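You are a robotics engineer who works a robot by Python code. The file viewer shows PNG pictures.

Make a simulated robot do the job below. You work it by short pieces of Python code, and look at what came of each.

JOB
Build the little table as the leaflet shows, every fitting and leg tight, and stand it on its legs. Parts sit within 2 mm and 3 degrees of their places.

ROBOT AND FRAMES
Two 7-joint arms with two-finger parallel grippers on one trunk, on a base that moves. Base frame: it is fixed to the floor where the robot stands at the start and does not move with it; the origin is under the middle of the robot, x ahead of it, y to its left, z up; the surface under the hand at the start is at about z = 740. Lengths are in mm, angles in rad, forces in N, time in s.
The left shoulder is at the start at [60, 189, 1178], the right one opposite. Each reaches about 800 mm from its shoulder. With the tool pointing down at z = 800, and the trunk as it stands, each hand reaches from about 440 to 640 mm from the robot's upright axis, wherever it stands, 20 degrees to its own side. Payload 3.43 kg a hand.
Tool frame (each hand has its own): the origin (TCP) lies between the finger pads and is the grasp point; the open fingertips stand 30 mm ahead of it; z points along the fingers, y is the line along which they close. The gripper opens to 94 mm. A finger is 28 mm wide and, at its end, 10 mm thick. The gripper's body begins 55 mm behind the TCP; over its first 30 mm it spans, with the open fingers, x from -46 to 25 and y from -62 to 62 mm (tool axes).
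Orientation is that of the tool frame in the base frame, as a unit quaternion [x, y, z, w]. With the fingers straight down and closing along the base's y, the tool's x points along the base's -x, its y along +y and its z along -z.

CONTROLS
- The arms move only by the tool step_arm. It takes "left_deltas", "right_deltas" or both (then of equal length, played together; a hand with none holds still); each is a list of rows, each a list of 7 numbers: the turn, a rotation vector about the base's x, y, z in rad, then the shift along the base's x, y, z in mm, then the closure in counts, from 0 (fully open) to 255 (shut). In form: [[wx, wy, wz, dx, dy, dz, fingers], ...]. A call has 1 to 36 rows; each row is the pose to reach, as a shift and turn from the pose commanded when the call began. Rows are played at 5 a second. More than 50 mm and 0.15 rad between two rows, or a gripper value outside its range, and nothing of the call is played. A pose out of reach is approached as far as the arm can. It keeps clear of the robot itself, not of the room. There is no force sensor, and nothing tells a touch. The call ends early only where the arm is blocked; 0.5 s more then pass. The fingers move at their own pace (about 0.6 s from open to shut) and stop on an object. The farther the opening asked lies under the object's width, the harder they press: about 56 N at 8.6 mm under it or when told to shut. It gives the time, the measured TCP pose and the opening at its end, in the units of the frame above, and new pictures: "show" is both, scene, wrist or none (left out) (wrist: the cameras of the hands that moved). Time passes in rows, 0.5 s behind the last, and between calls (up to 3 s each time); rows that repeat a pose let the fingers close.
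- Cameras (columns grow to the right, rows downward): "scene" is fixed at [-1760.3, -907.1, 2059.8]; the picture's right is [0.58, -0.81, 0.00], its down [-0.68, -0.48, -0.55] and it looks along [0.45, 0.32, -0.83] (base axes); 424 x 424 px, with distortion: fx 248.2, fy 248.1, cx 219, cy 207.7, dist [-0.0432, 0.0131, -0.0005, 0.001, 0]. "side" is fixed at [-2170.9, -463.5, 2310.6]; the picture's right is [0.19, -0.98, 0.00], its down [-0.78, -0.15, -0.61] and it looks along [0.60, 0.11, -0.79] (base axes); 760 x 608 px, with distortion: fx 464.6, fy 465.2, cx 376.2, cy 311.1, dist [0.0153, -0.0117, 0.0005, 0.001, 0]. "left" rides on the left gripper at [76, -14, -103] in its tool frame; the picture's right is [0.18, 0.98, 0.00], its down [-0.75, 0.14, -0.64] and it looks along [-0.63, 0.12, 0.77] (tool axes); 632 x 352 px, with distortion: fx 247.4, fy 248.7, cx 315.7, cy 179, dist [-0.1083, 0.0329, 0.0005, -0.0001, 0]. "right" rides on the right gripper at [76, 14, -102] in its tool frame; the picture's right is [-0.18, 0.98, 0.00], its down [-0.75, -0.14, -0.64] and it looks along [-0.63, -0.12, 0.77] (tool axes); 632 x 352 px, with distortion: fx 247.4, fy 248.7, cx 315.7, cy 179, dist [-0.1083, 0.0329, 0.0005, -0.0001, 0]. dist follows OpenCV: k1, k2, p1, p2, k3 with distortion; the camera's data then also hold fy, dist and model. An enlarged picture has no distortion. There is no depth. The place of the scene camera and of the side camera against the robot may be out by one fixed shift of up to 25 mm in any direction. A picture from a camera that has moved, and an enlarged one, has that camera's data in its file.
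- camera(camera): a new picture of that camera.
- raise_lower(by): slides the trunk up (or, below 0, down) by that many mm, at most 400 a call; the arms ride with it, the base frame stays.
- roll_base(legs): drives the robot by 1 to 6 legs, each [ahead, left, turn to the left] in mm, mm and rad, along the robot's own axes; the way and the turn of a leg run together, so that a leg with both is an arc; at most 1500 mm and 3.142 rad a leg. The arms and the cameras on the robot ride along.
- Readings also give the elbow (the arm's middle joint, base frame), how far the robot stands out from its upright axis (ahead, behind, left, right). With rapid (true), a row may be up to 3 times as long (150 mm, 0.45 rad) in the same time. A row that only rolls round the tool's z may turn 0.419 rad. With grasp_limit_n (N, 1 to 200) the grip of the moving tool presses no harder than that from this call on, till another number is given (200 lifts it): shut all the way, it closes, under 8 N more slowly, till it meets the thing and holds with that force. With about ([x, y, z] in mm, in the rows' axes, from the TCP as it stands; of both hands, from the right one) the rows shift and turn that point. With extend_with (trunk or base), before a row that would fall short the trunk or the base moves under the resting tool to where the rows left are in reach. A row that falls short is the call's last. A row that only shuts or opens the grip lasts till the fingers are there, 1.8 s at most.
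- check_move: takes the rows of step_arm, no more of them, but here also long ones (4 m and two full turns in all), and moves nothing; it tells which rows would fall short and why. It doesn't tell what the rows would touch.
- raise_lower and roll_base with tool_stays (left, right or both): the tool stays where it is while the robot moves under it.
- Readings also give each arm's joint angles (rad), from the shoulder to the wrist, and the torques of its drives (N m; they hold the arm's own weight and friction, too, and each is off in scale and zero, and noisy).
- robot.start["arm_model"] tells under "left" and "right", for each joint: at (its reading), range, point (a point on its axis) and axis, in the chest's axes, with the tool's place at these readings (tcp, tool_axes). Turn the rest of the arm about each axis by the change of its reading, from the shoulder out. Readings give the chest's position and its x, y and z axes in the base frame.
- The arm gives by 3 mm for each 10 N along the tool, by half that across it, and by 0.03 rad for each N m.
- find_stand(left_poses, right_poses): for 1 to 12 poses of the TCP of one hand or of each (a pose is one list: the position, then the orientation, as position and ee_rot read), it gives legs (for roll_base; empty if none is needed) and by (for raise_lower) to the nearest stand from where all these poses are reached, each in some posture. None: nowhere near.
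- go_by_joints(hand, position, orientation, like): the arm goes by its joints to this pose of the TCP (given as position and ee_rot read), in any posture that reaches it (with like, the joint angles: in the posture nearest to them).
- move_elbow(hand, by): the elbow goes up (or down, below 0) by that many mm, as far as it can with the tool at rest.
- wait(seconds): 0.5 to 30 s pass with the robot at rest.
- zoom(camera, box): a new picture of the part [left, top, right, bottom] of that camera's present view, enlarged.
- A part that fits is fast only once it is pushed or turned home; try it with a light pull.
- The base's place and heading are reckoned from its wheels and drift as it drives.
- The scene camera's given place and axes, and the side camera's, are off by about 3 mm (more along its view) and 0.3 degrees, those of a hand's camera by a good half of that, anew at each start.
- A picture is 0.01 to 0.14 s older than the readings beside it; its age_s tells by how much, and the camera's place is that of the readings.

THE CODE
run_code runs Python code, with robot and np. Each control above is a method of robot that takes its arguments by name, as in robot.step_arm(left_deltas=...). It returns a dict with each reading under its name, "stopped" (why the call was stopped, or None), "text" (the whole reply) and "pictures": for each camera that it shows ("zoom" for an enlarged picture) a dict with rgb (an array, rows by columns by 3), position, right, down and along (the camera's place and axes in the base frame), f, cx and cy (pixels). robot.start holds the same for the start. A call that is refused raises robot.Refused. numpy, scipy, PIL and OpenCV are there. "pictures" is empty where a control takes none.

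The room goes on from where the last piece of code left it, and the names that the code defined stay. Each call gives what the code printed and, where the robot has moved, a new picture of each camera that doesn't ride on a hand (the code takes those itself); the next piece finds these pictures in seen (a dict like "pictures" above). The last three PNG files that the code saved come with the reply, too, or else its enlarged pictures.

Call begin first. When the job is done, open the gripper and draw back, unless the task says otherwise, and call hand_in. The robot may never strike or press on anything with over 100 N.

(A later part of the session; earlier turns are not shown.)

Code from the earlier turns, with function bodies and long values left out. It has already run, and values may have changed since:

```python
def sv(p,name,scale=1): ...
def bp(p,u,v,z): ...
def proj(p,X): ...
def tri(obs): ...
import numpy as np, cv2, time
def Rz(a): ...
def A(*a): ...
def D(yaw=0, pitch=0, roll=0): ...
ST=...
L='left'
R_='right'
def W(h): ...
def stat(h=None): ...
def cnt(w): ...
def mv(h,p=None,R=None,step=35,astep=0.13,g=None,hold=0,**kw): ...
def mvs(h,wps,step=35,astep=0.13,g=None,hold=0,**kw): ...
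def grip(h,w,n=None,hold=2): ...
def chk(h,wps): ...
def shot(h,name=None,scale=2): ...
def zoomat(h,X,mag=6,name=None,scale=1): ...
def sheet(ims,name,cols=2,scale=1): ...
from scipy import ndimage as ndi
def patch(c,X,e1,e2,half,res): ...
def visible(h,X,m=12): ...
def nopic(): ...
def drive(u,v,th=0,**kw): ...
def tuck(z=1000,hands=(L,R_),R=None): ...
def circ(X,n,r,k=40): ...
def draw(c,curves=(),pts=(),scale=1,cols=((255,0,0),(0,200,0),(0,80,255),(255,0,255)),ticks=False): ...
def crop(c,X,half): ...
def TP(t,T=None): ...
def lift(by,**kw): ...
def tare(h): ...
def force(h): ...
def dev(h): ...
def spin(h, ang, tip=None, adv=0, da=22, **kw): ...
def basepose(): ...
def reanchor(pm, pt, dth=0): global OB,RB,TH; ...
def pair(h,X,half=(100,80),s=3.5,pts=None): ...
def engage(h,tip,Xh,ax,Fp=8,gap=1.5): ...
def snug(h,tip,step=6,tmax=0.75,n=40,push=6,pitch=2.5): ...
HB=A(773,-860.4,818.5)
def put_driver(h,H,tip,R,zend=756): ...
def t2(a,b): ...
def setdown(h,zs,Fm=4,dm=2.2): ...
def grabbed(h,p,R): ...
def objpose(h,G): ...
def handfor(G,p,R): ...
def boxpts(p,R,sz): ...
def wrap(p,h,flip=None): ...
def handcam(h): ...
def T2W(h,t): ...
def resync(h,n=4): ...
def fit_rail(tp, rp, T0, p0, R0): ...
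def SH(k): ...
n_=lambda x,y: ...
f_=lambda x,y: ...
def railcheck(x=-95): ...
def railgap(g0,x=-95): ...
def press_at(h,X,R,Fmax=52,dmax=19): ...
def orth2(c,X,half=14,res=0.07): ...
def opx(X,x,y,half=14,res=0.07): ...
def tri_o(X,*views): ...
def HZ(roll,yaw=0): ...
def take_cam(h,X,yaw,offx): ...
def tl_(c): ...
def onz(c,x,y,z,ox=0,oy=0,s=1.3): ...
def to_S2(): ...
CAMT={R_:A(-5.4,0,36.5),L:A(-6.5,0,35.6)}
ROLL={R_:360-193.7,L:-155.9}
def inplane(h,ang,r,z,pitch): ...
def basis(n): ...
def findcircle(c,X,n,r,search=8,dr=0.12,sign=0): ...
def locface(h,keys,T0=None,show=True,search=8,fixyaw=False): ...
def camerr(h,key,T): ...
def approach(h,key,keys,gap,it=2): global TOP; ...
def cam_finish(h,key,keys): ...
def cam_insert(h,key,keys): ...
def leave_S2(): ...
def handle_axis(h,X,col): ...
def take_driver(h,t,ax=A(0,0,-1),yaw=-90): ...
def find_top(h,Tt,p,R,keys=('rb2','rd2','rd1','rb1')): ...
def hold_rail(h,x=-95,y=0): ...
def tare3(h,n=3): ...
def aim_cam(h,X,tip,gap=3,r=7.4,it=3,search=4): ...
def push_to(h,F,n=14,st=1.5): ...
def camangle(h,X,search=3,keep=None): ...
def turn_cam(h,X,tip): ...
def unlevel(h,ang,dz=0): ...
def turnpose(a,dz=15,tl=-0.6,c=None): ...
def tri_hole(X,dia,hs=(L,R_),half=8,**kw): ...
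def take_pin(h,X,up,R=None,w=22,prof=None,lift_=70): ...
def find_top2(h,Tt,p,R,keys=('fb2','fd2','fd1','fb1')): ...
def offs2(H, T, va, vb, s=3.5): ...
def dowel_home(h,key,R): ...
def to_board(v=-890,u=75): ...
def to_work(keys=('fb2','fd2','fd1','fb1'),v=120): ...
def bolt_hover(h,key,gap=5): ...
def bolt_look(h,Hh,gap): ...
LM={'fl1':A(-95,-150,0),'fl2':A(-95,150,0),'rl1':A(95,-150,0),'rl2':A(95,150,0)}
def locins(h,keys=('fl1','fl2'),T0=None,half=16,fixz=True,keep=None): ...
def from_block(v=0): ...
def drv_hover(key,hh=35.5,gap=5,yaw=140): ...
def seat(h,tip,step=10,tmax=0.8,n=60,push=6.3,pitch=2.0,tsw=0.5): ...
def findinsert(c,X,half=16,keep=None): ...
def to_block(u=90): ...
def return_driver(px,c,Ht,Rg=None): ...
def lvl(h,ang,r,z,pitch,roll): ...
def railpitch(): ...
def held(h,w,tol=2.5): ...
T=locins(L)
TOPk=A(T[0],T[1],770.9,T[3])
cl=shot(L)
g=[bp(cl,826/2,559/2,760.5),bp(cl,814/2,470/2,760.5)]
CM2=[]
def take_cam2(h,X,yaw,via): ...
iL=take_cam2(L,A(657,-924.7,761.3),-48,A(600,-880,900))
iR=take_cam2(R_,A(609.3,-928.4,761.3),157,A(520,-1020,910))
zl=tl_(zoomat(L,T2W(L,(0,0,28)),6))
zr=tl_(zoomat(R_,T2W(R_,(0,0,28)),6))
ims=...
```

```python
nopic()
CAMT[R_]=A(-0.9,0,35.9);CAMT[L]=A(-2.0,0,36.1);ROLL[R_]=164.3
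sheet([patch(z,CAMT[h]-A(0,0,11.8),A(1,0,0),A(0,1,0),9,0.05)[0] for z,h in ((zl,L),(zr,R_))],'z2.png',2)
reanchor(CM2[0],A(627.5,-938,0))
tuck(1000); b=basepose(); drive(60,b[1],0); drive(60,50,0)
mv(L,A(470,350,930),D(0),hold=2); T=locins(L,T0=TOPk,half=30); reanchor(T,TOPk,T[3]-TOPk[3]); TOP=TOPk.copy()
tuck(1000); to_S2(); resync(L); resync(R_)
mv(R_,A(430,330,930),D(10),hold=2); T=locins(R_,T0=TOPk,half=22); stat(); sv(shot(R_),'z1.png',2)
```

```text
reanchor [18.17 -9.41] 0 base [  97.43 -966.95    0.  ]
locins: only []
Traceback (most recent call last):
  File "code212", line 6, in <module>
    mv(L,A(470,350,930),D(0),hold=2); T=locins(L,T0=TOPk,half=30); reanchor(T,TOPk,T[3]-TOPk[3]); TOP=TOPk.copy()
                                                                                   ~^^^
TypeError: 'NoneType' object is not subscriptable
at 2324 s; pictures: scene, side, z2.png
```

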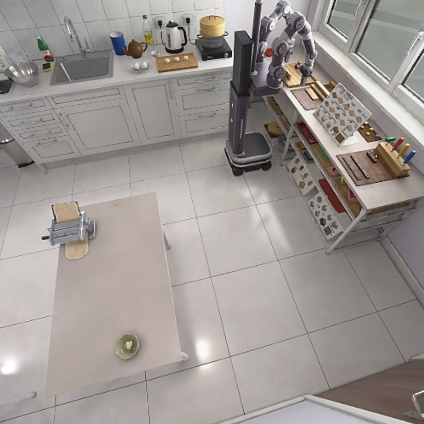

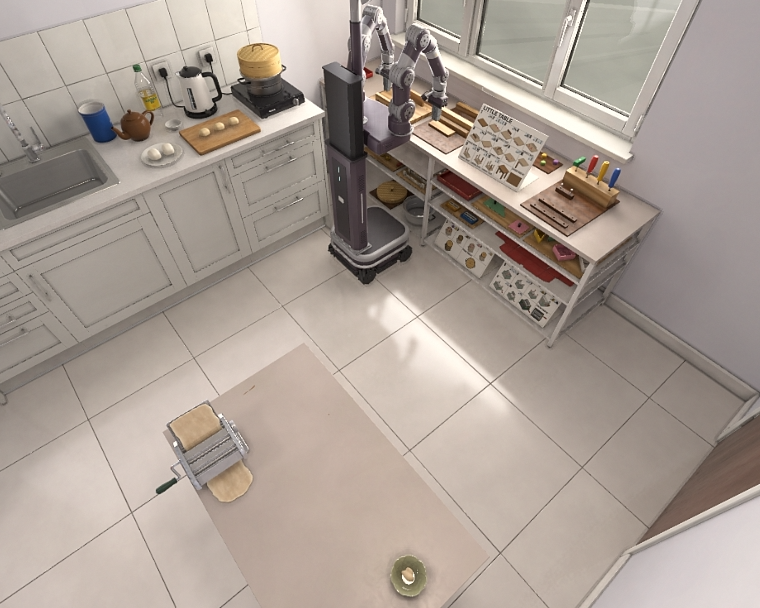

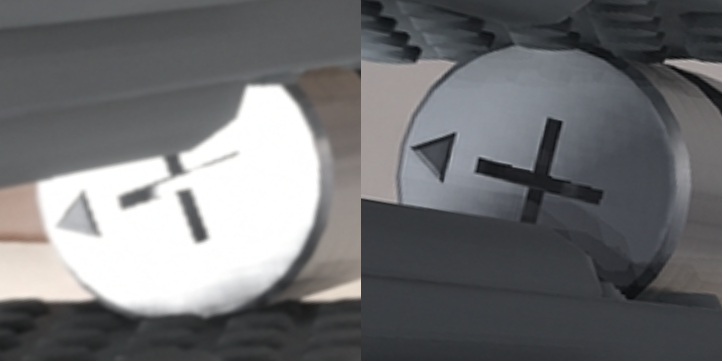

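```python
nopic()
c=shot(L); sv(dict(rgb=draw(c,[boxpts(TP((0,0,-12.5),TOPk),Rz(0),(270,375,25))],[TP(LM[k],TOPk) for k in LM],scale=2)),'z1.png')
ims=[]
for k in ('fl1','fl2'):
    X=TP(LM[k],TOPk);z=zoomat(L,X,3.5);ims.append(patch(z,X,A(0,-1,0),A(-1,0,0),30,0.1)[0]);print(visible(L,X))
sheet(ims,'z2.png',2)
```

```text
True
True
at 2324 s; pictures: z1.png, z2.png
```

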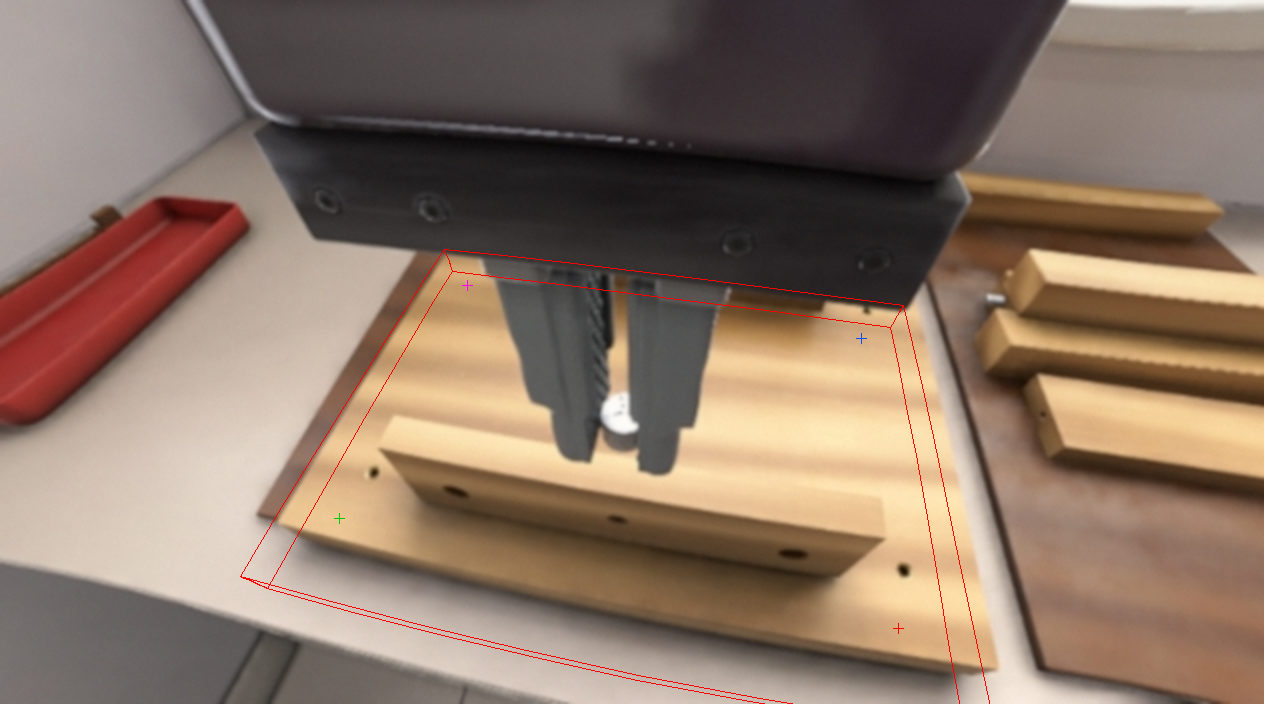

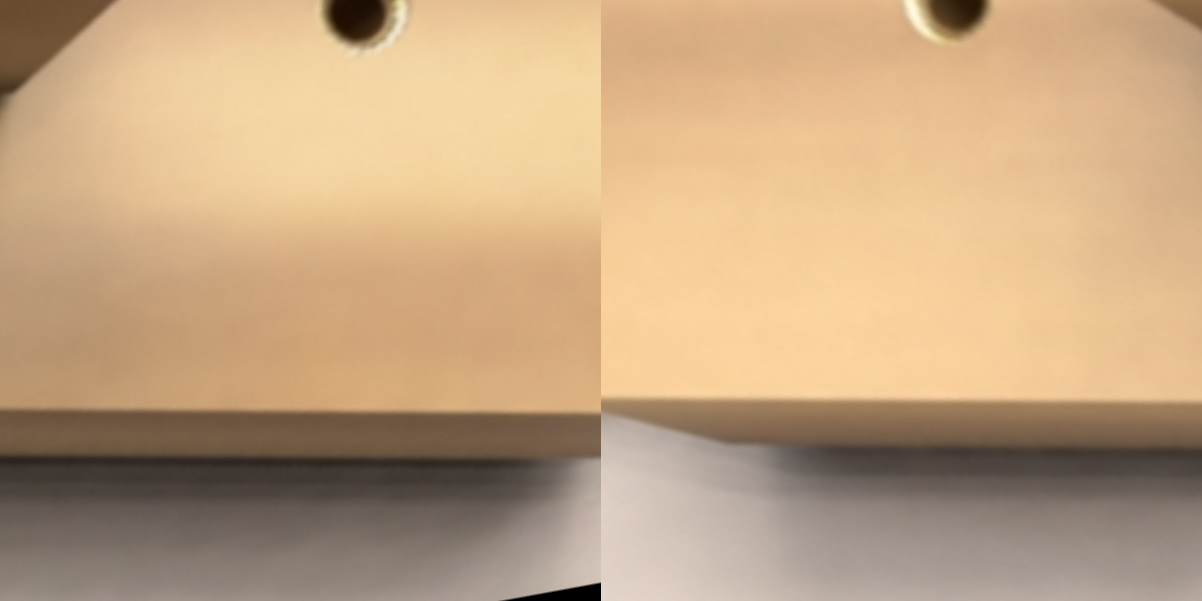

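```python
nopic()
T=locins(L,T0=TOPk+A(29,-5,0,0),half=16); reanchor(T,TOPk,T[3]-TOPk[3]); TOP=TOPk.copy()
tuck(1000); to_S2(); resync(L); resync(R_)
mv(R_,A(440,340,930),D(10),hold=2); T=locins(R_,T0=TOPk,half=22); stat(); sv(shot(R_),'z1.png',2)
```

```text
locins ['fl1', 'fl2'] [580.71 354.85 770.9   -0.35] res 3.05
reanchor [-29.74   5.94] -0.19 base [35.59 27.2   0.01]
resync left [0.58 0.87 1.1 ] [-0.04  0.04  0.  ]
resync right [ 0.33  0.52 -1.43] [ 0.04 -0.04 -0.06]
locins ['fl1', 'fl2'] [554.71 350.51 770.9   -1.09] res 0.19
left p [  91.87  390.84 1000.3 ] err [ 0.36  0.17 -0.9 ] rerr [-0.04  0.04  0.  ] w 12.7 q [-0.01 -0.09  0.44  2.22 -0.    0.56  0.01]
right p [441.57 341.55 930.6 ] err [1.57 1.55 0.6 ] rerr [-0.25 -0.26 -0.18] w 12.4 q [-0.21  0.71  0.26  1.39 -0.01  0.78  0.83]
base [ 9.27 37.39  0.78] chest z 1121.6 t 2342.3
at 2342 s; pictures: scene, side, z1.png
```

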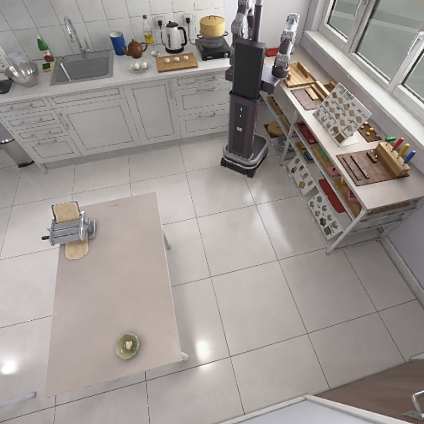

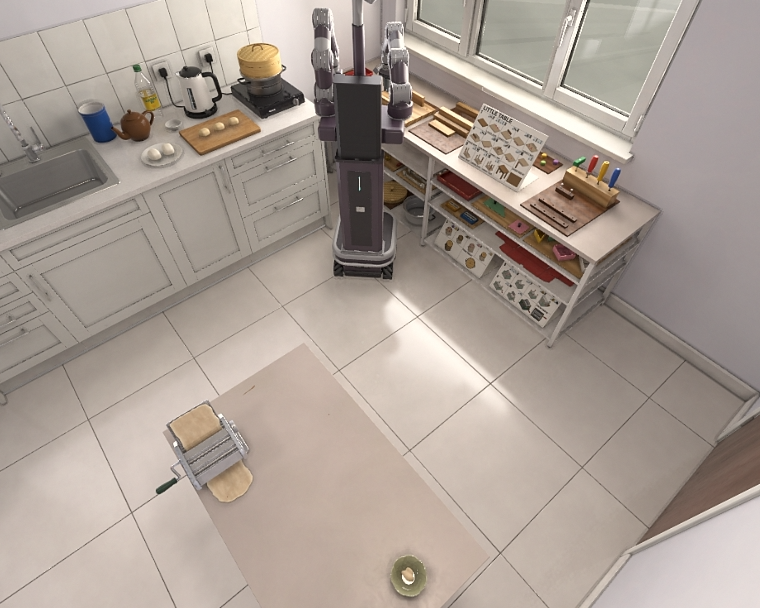

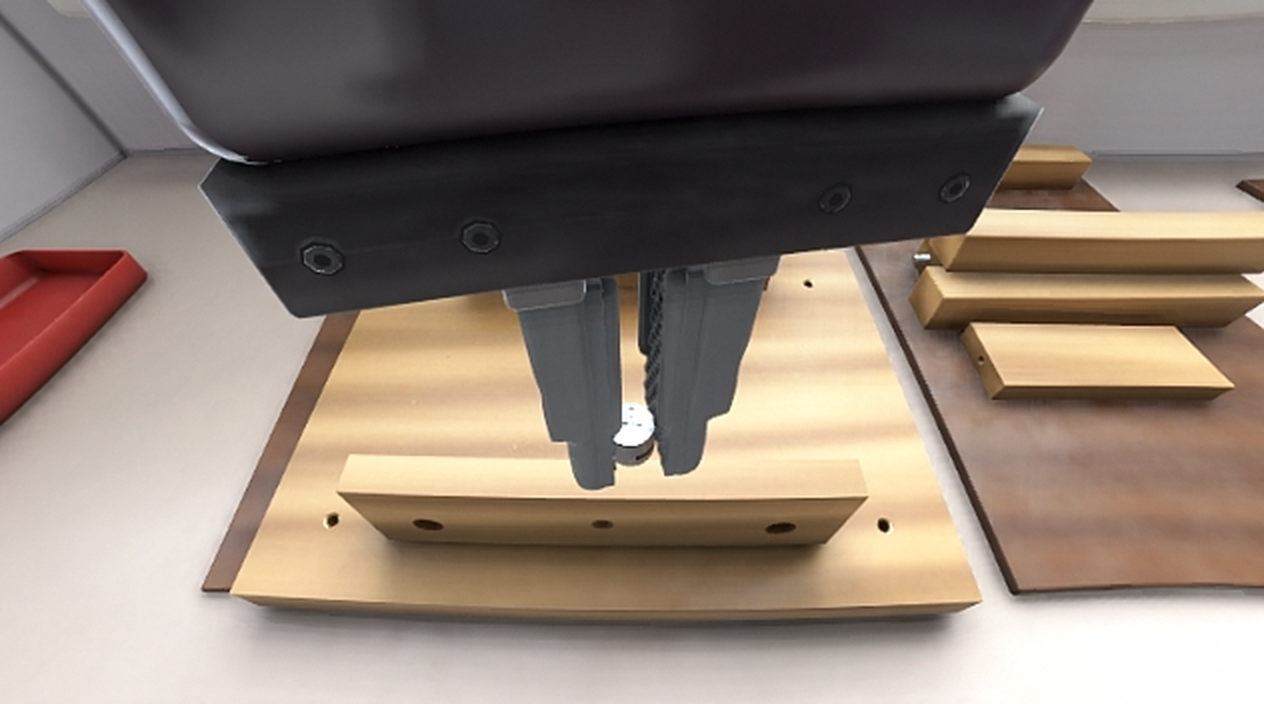

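```python
nopic()
reanchor(T,TOPk,T[3]-TOPk[3]); TOP=TOPk.copy()
FM={'n':(A(-104,-85,24.3),14.8),'c':(A(-104,0,30.2),10.8),'f':(A(-104,85,24.3),14.8)}
def golevel(h,ang,roll,dz=0):
    mv(h,*inplane(h,ang,360,980+dz,0));mvs(h,[inplane(h,ang,420,950+dz,45),inplane(h,ang,445,930+dz,90)],astep=.1);spin(h,roll)
def front(h,key,tip,roll,back=45):
    Rg=HZ(roll,TOP[3]);p=TP(FM[key][0]+A(-back,0,0))-Rg@tip
    mv(h,A(p[0]-5,p[1],890),Rg,astep=.1);mv(h,p,Rg,step=20,hold=2)
golevel(R_,62,ROLL[R_]); front(R_,'n',CAMT[R_],ROLL[R_],back=40)
TOP=locface(R_,'ncf'); sv(shot(R_),'z2.png',2); stat()
```

```text
reanchor [-3.73 10.27] -0.93 base [10.66 38.9   0.8 ]
n [ 0.01  2.86 -1.01] 14.82 1.01
c [ 0.01  2.89 -1.09] 10.93 0.68
f [ 0.01  3.   -1.43] 14.86 0.96
locface [551.2  364.04 769.64   0.03] [ 0.4 -0.2 -0.8 -0.8  0.4  1.   0.6]
left p [ 87.33 393.42 999.8 ] err [ 0.14 -0.04 -1.4 ] rerr [-0.12 -0.04  0.  ] w 12.7 q [-0.01 -0.08  0.44  2.22 -0.    0.56  0.01]
right p [371.73 275.39 797.8 ] err [ 0.89 -1.16  1.73] rerr [-0.03  0.17 -0.03] w 12.2 q [-0.83  1.21  0.92  0.93  1.63 -1.57  2.78]
base [10.66 38.9   0.8 ] chest z 1121.1 t 2354.5
at 2355 s; pictures: scene, side, z1.png, z2.png
```

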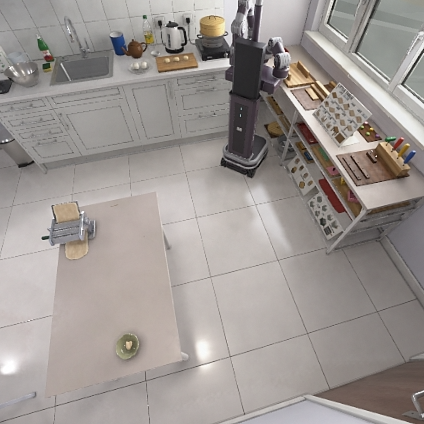

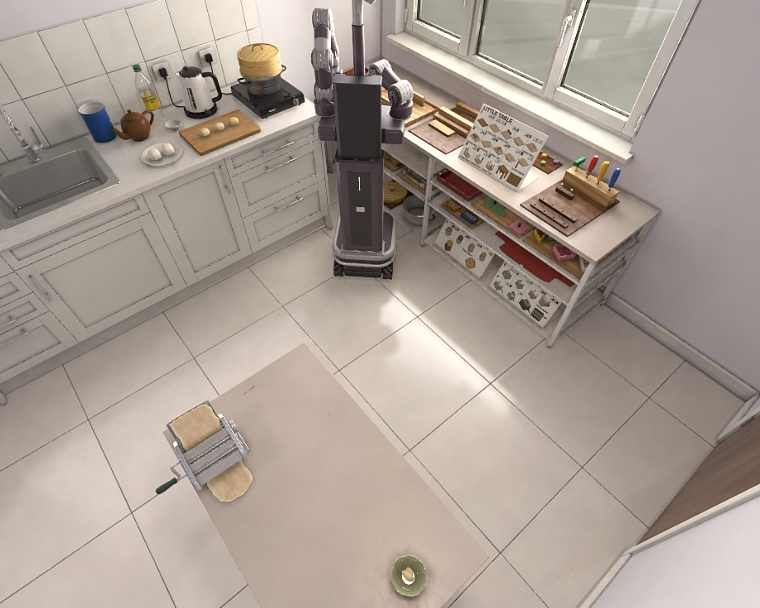

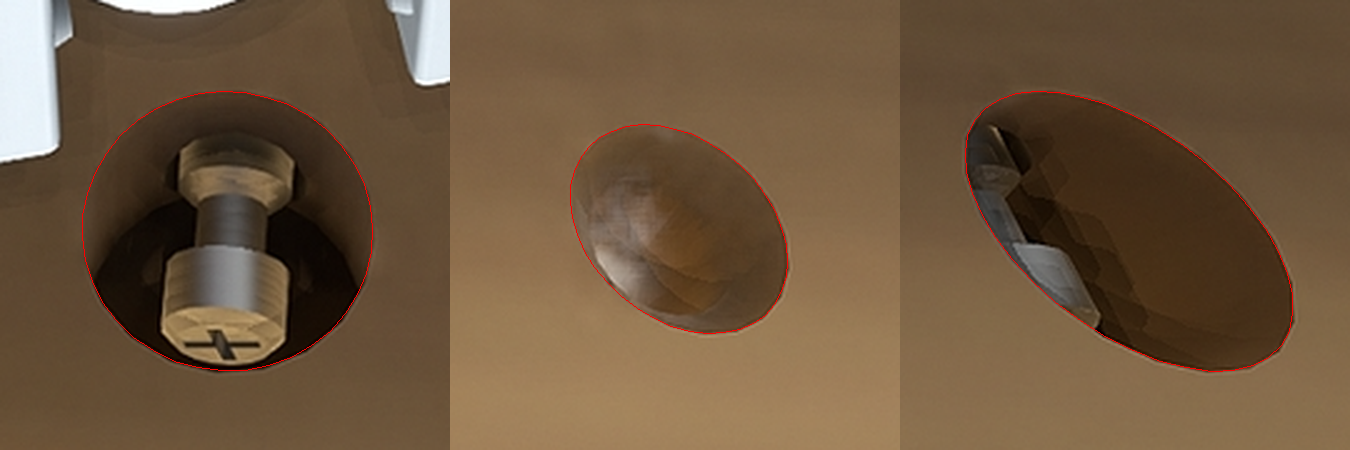

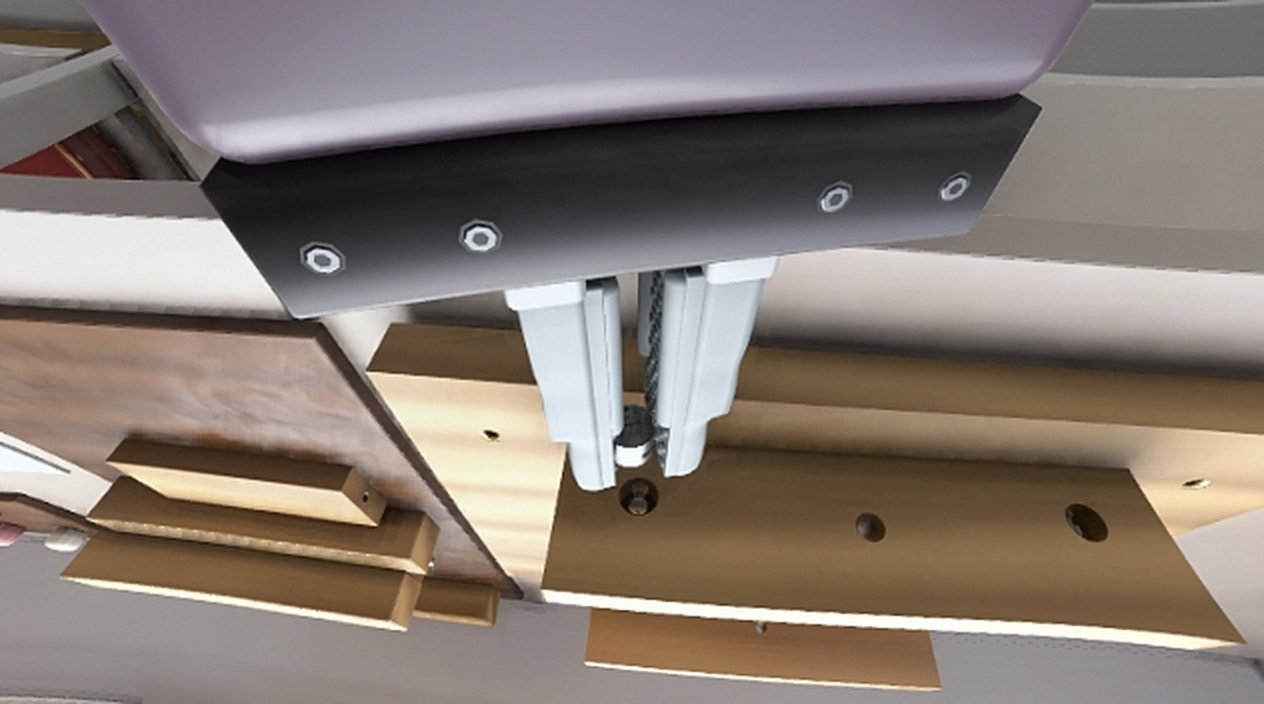

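```python
nopic()
approach(R_,'n','cf',15,2)
ok=cam_insert(R_,'n','cf');print(ok)
sv(zoomat(R_,TP(FM['n'][0]),6),'z1.png',1.7)
```

```text
c [ 0.   -1.33  1.16] 10.85 0.69
f [ 0.   -1.65  0.96] 14.79 1.0
locface [551.95 363.13 770.35   0.03] [ 0.  -0.9 -0.   1.   0.1]
cam at [-15.75   0.92  -0.67]
c [-0.    0.04 -0.47] 10.9 0.67
f [ 0.   -0.13 -0.75] 14.83 1.0
locface [552.48 363.48 769.49   0.03] [ 0.  -1.2 -0.   1.2  0.1]
cam at [-15.53  -0.35   0.86]
c [-0.    0.06  1.08] 10.9 0.68
f [ 0.   -0.16  0.89] 14.81 1.03
locface [553.   363.87 770.21   0.04] [ 0.  -0.9 -0.   0.9  0.1]
cam at [-3.52 -0.38 -0.72]
c [-0.    0.72  0.36] 10.96 0.7
f [-0.    1.18  0.11] 14.93 1.03
locface [552.43 364.3  770.73   0.04] [ 0.  -1.  -0.   0.9  0.1]
cam at [-2.43 -0.43 -0.53]
c [ 0.   -0.35 -1.06] 11.0 0.67
f [-0.    0.18 -1.41] 14.93 1.03
locface [551.84 363.67 769.82   0.04] [ 0.  -1.3 -0.   1.3  0.2]
cam at [-2.41  0.63  0.92]
0 [2.2 0.6] [ 2.17 -1.72  3.15] [-0.6   0.06  0.93]
1 [0.1 0.6] [0.07 1.33 1.09] [-0.62 -0.87  2.03]
2 [ 1.5 -0.9] [ 1.55  3.78 -0.89] [ 0.85 -0.45  0.53]
3 [2.  0.4] [2.02 0.99 2.82] [-0.44 -0.81  0.23]
4 [ 1.9 -1.2] [1.95 1.89 2.45] [ 1.18 -0.96  1.53]
5 [ 4.9 -0.2] [4.91 1.94 1.4 ] [ 0.24 -0.96  1.53]
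c [ 0.   -0.24  1.44] 10.78 0.7
f [ 0.   -1.55  1.33] 14.58 1.05
locface [553.99 364.75 770.02   0.04] [ 0.  -0.9 -0.   0.9  0.1]
cam at [ 4.43 -0.55  0.69] [2.15 1.07 0.2  0.  ]
True
at 2362 s; pictures: scene, side, z1.png
```

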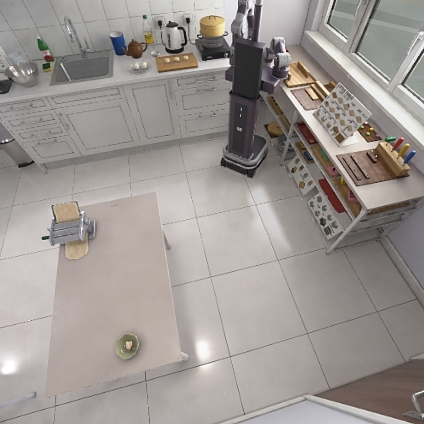

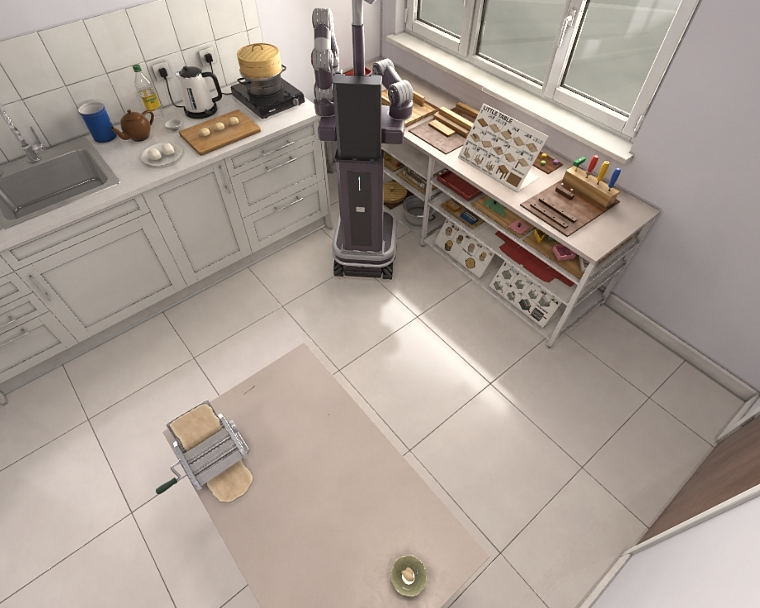

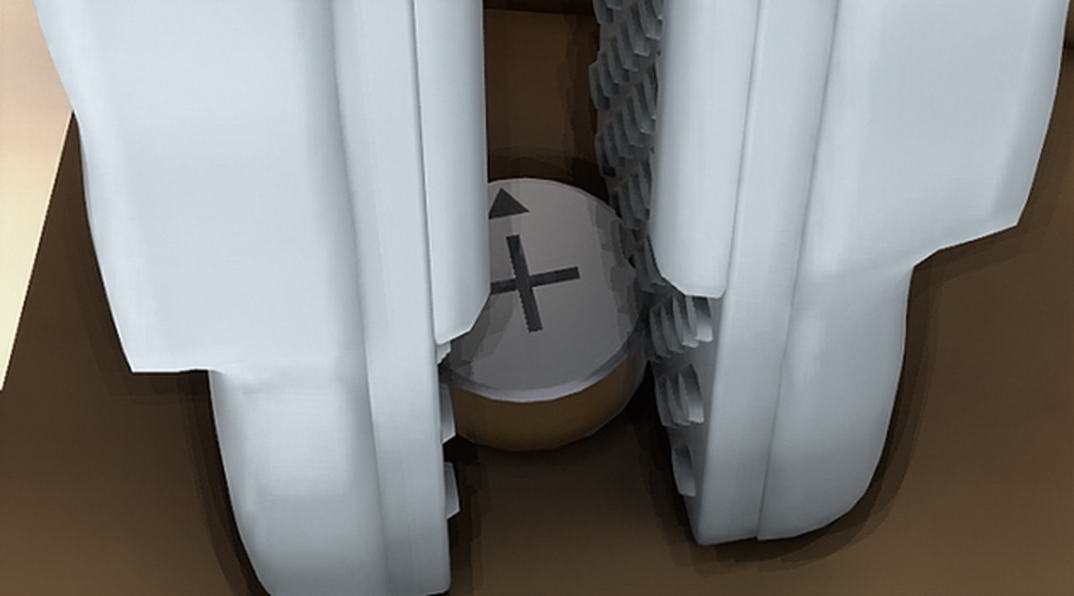

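```python
nopic()
TOP=locface(R_,'cf',show=False,search=4,fixyaw=True)
z1=cam_finish(R_,'n','cf'); ims=[]
print(camangle(R_,TP(FM['n'][0]+A(-0.9,0,0)),search=4,keep=ims)); sheet(ims,'z2.png',1)
```

```text
c [ 0.   -0.24  1.44] 10.78 0.7
f [ 0.   -1.55  1.33] 14.58 1.05
locface [553.99 364.75 770.01   0.04] [ 0.  -0.9 -0.   0.9  0.1]
0 [ 2.  -0.5] -7.5
1 [2.5 0.4] -6.0
2 [ 2.3 -0.6] -4.5
3 [ 0.5 -0.4] -3.0
4 [5.3 1.1] -1.5
(np.float64(163.0), 0.43)
at 2371 s; pictures: scene, side, z1.png, z2.png
```

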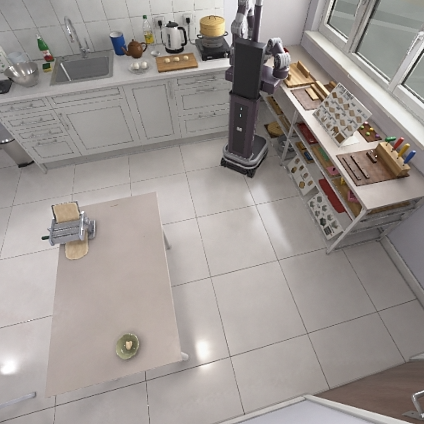

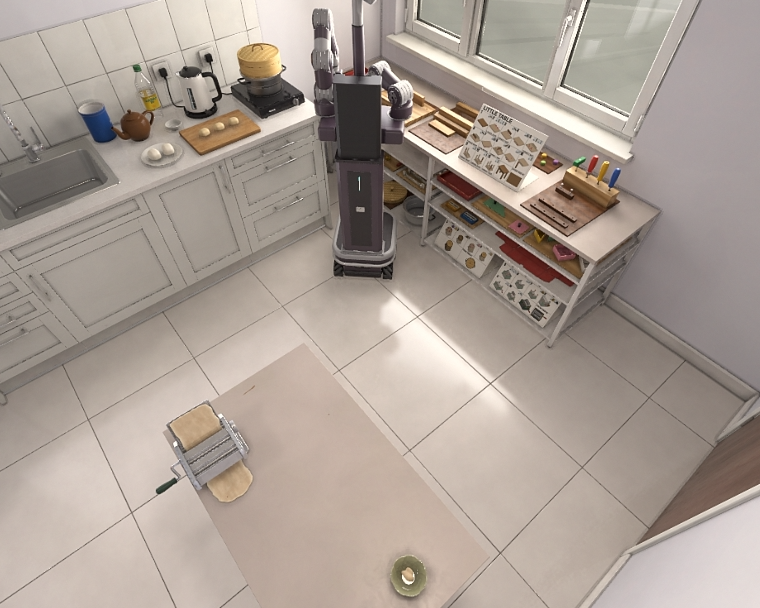

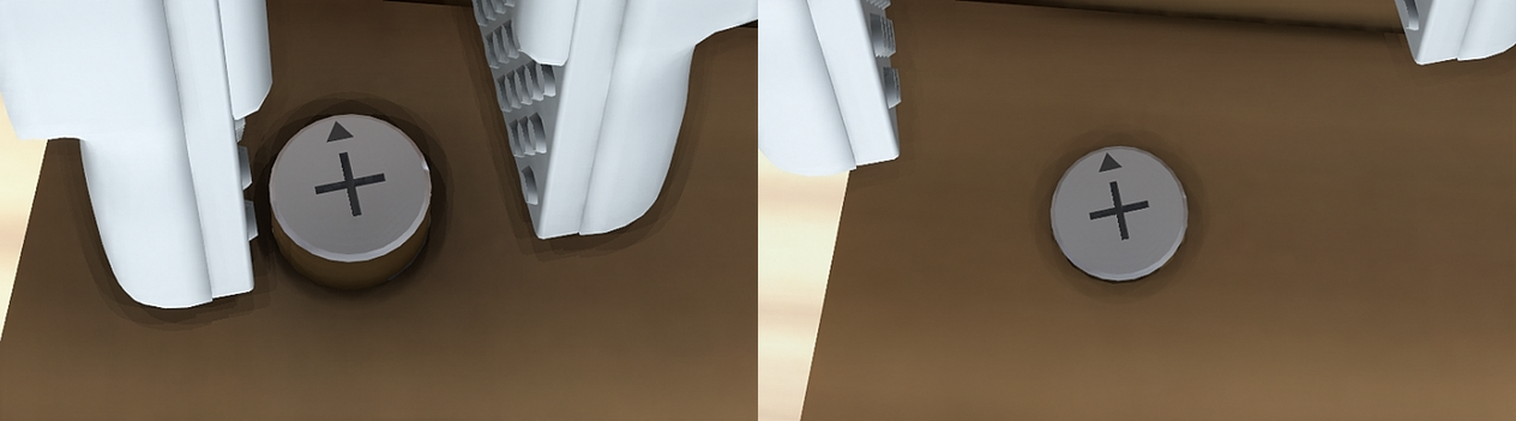

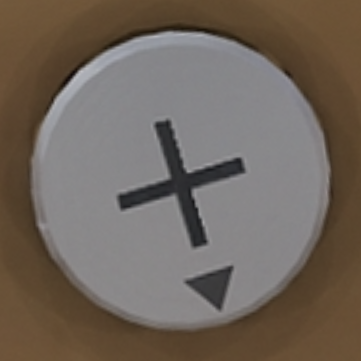

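```python
nopic()
unlevel(R_,62); mv(R_,A(400,150,980),D(45))
golevel(L,22,ROLL[L]); front(L,'f',CAMT[L],ROLL[L],back=40)
FM['n']=(A(-104.7,-85,24.3),14.7)
TOP=locface(L,'ncf'); sv(zoomat(L,T2W(L,(0,0,30)),6),'z2.png',1.5); stat()
```

```text
n [ 0.   -4.63  2.16] 15.04 1.06
c [ 0.   -3.58  2.08] 10.92 0.48
f [ 0.   -2.87  1.75] 14.83 0.77
locface [551.87 362.16 772.92   0.19] [ 0.6 -0.7 -1.5 -0.   0.9  0.8  0.4]
left p [374.6  450.95 794.4 ] err [ 0.77  2.   -1.8 ] rerr [-0.19  0.22 -0.04] w 12.7 q [-0.06  1.26  0.85  0.88 -0.75 -1.46  2.91]
right p [402.88 148.15 983.5 ] err [ 2.88 -1.85  3.5 ] rerr [-0.24  0.24  0.17] w 40.0 q [ 0.07  0.3   0.04  2.31  0.    0.49 -0.05]
base [10.66 38.9   0.8 ] chest z 1121.0 t 2392.7
at 2393 s; pictures: scene, side, z1.png, z2.png
```

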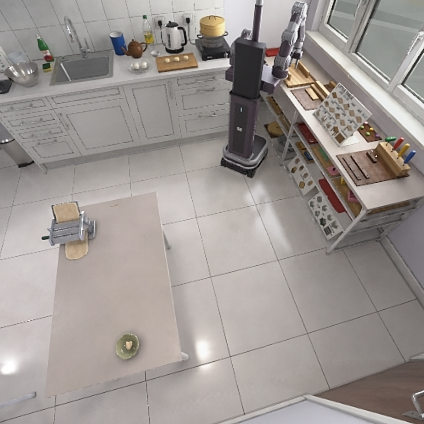

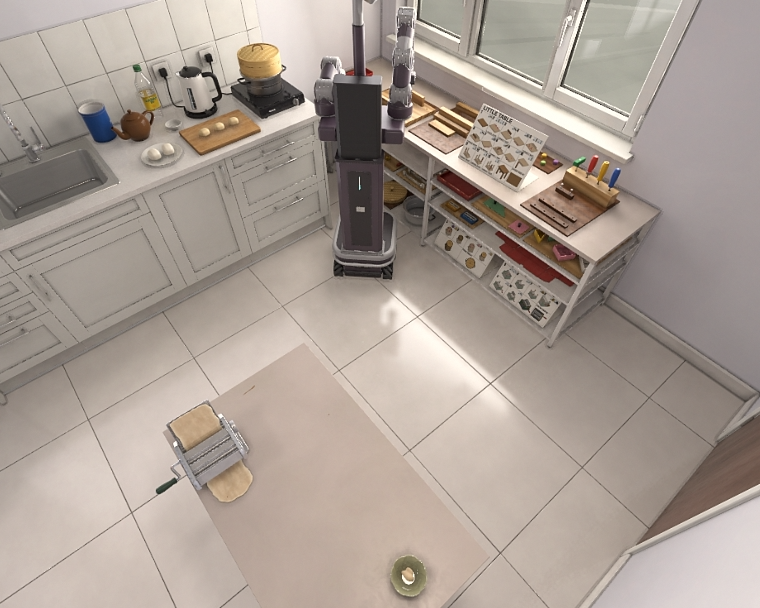

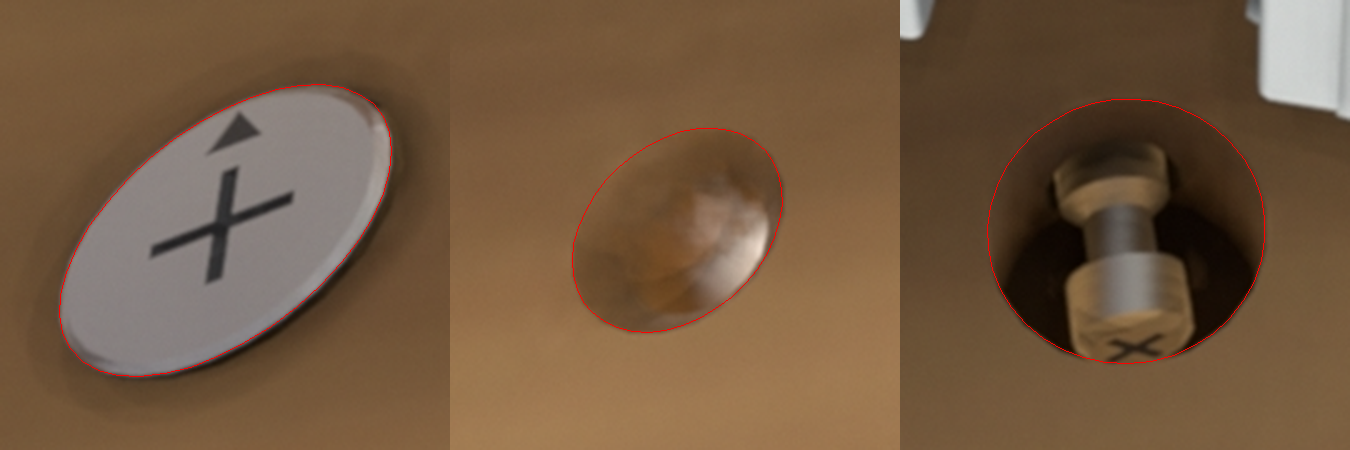

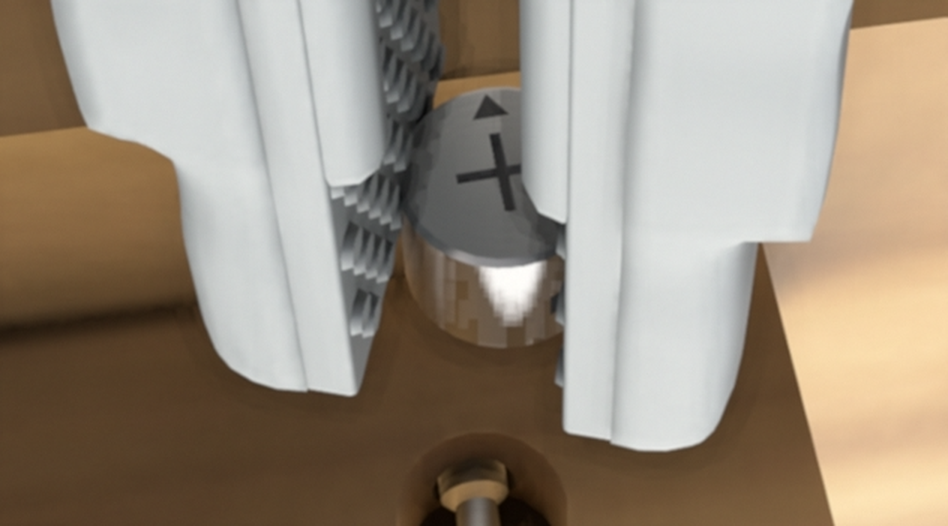

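```python
nopic()
approach(L,'f','nc',15,2)
ok=cam_insert(L,'f','nc');print(ok)
sv(zoomat(L,TP(FM['f'][0]),6),'z1.png',1.7)
```

```text
n [-0.    0.39 -0.03] 14.95 1.11
c [-0.    0.95  0.11] 10.84 0.5
locface [550.93 363.53 773.43   0.19] [ 0.   0.4 -0.  -0.4 -0. ]
cam at [-14.07  -1.28  -0.43]
n [-0.    0.49  0.93] 14.81 1.11
c [-0.    0.26  1.02] 10.73 0.48
locface [551.45 363.52 774.14   0.19] [ 0.   0.4 -0.  -0.5 -0. ]
cam at [-15.52  -0.05  -0.71]
n [ 0.   -0.78 -1.22] 14.88 1.12
c [ 0.   -0.62 -1.14] 10.8 0.48
locface [551.24 363.   773.08   0.19] [ 0.   0.3 -0.  -0.3 -0. ]
cam at [-2.79  0.52  1.07]
n [ 0.   -0.11  0.09] 14.85 1.11
c [ 0.   -0.15  0.13] 10.79 0.48
locface [551.35 362.79 773.13   0.19] [ 0.   0.2 -0.  -0.2 -0. ]
cam at [-3.1   0.21 -0.06]
0 [ 1.5 -0.8] [ 1.53  0.17 -1.92] [ 0.78  0.28 -0.62]
1 [ 1.5 -0.4] [ 1.48  0.91 -2.45] [ 0.42  1.69 -0.52]
2 [1.7 0.6] [ 1.68 -0.5  -1.04] [-0.59 -0.37 -0.62]
3 [ 1.5 -0.1] [ 1.53 -1.87  2.41] [ 0.11  1.67 -1.02]
4 [4.4 1.3] [4.45 0.92 1.37] [-1.32  1.6  -1.02]
5 [-0.9 -0.4] [-0.93 -2.4   7.52] [ 0.43  1.44 -1.72]
n [-0.    0.31  1.05] 14.89 1.12
c [-0.    0.56  1.22] 10.8 0.47
locface [551.06 363.49 774.43   0.19] [ 0.   0.6 -0.  -0.6 -0.1]
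cam at [ 6.17 -0.59 -1.52] [-0.29  0.7   1.3  -0.  ]
True
at 2400 s; pictures: scene, side, z1.png
```

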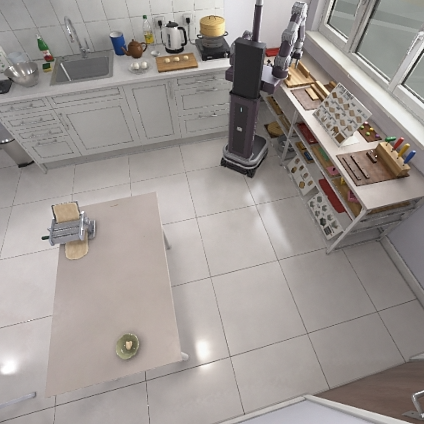

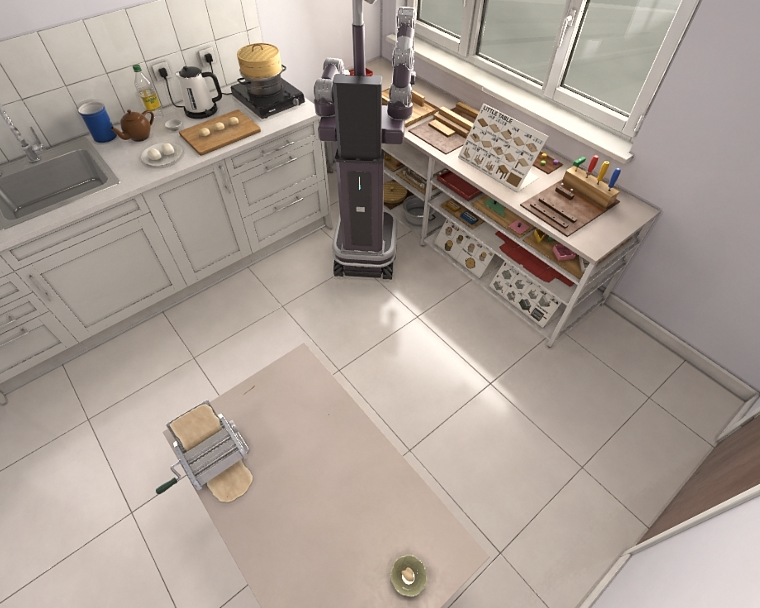

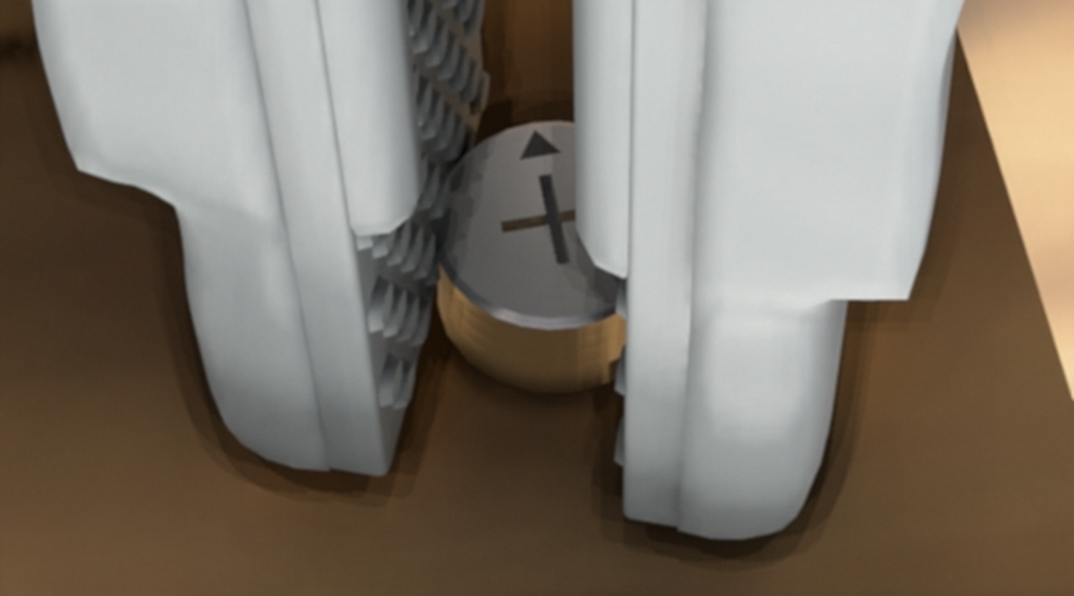

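```python
nopic()
TOP=locface(L,'nc',show=False,search=4,fixyaw=True)
z1=cam_finish(L,'f','nc'); ims=[]
print(camangle(L,TP(FM['f'][0]+A(-0.9,0,0)),search=4,keep=ims)); sheet(ims,'z2.png',1)
```

```text
n [-0.    0.31  1.05] 14.9 1.12
c [-0.    0.58  1.21] 10.8 0.47
locface [551.02 363.53 774.45   0.19] [ 0.   0.6 -0.  -0.6 -0.1]
0 [ 1.  -0.8] -7.5
1 [2.1 0.2] -6.0
2 [2.8 0.5] -4.5
3 [ 1.8 -0.5] -3.0
4 [3.6 0.2] -1.5
5 [2.1 0.5] 0.0
6 [5.9 0.9] 1.5
(np.float64(178.0), 0.45)
at 2410 s; pictures: scene, side, z1.png, z2.png
```

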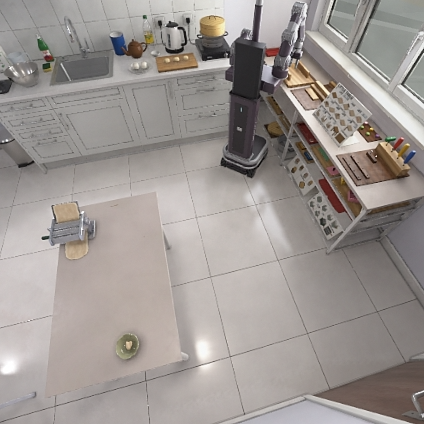

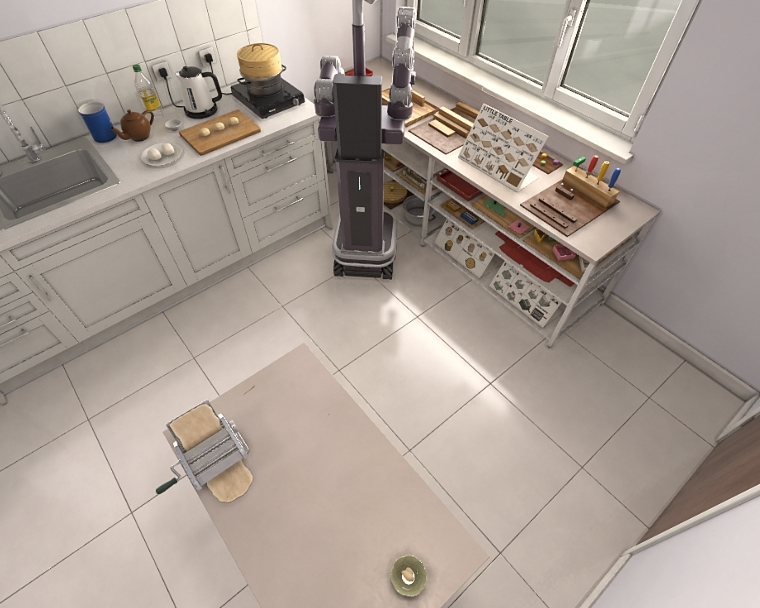

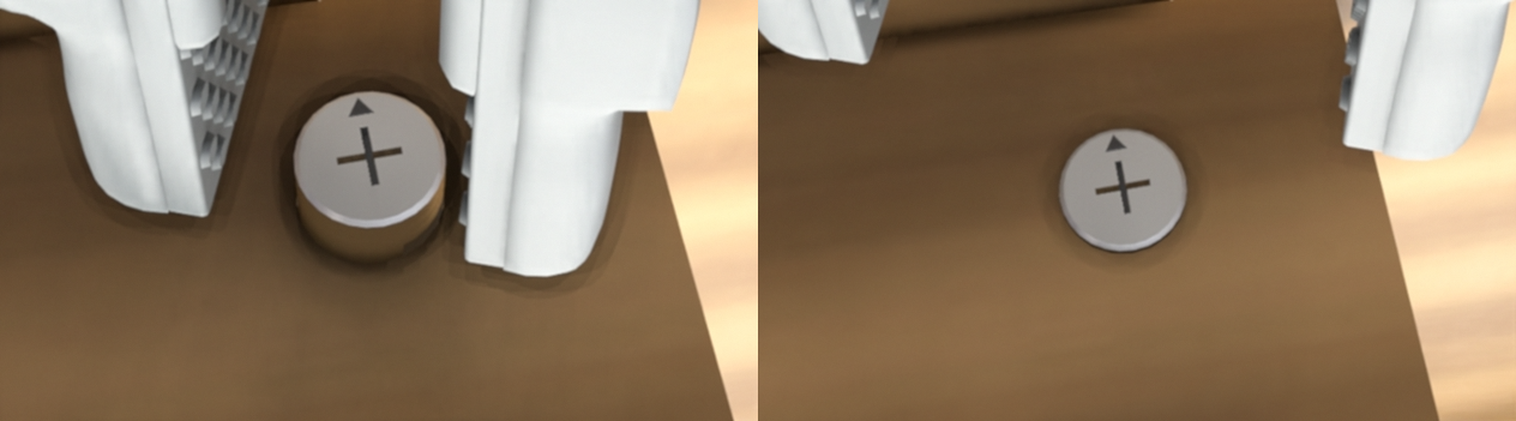

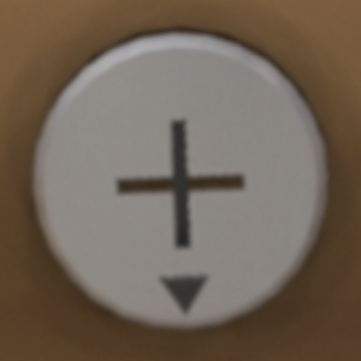

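```python
nopic()
unlevel(L,22); resync(R_)
mv(R_,A(440,340,930),D(10),hold=2); T=locins(R_,half=16); TOPk=A(T[0],T[1],770.9,T[3]);TOP=TOPk.copy()
mv(R_,A(420,200,980),D(45))
lift(1258-ST['chest position'][2]); tuck(1080); leave_S2(); to_block()
mv(L,A(600,-860,1080),D(-90),g=cnt(70)); mv(L,A(HB[0]-15,HB[1]+35,1030),D(-90),hold=2)
def red_top(c):
    im=c['rgb'].astype(float);r,g,b=im[...,0],im[...,1],im[...,2]
    m=(r>1.6*g)&(g<1.2*b+8)&(r>90);m=ndi.binary_opening(m,iterations=1);lab,k=ndi.label(m);i=np.argmax(ndi.sum(m,lab,range(1,k+1)))+1
    hl=np.zeros(m.shape,np.uint8);cv2.fillConvexPoly(hl,cv2.convexHull(np.argwhere(lab==i)[:,::-1].astype(np.int32)),1)
    w=ndi.binary_erosion(hl>0,iterations=2)&(g>150)&(b>150);cy,cx=ndi.center_of_mass(w);return bp(c,cx,cy,946)
c=shot(L); Xh=red_top(c); print(Xh); sv(dict(rgb=draw(c,[circ(Xh,(0,0,1),10)],scale=2)),'z2.png')
```

```text
resync right [ 1.7  -0.91  0.93] [-0.24  0.24  0.17]
locins ['fl1', 'fl2'] [552.42 362.89 774.45  -0.14] res 7.16
[ 766.4  -834.65  946.  ]
at 2454 s; pictures: scene, side, z2.png
```

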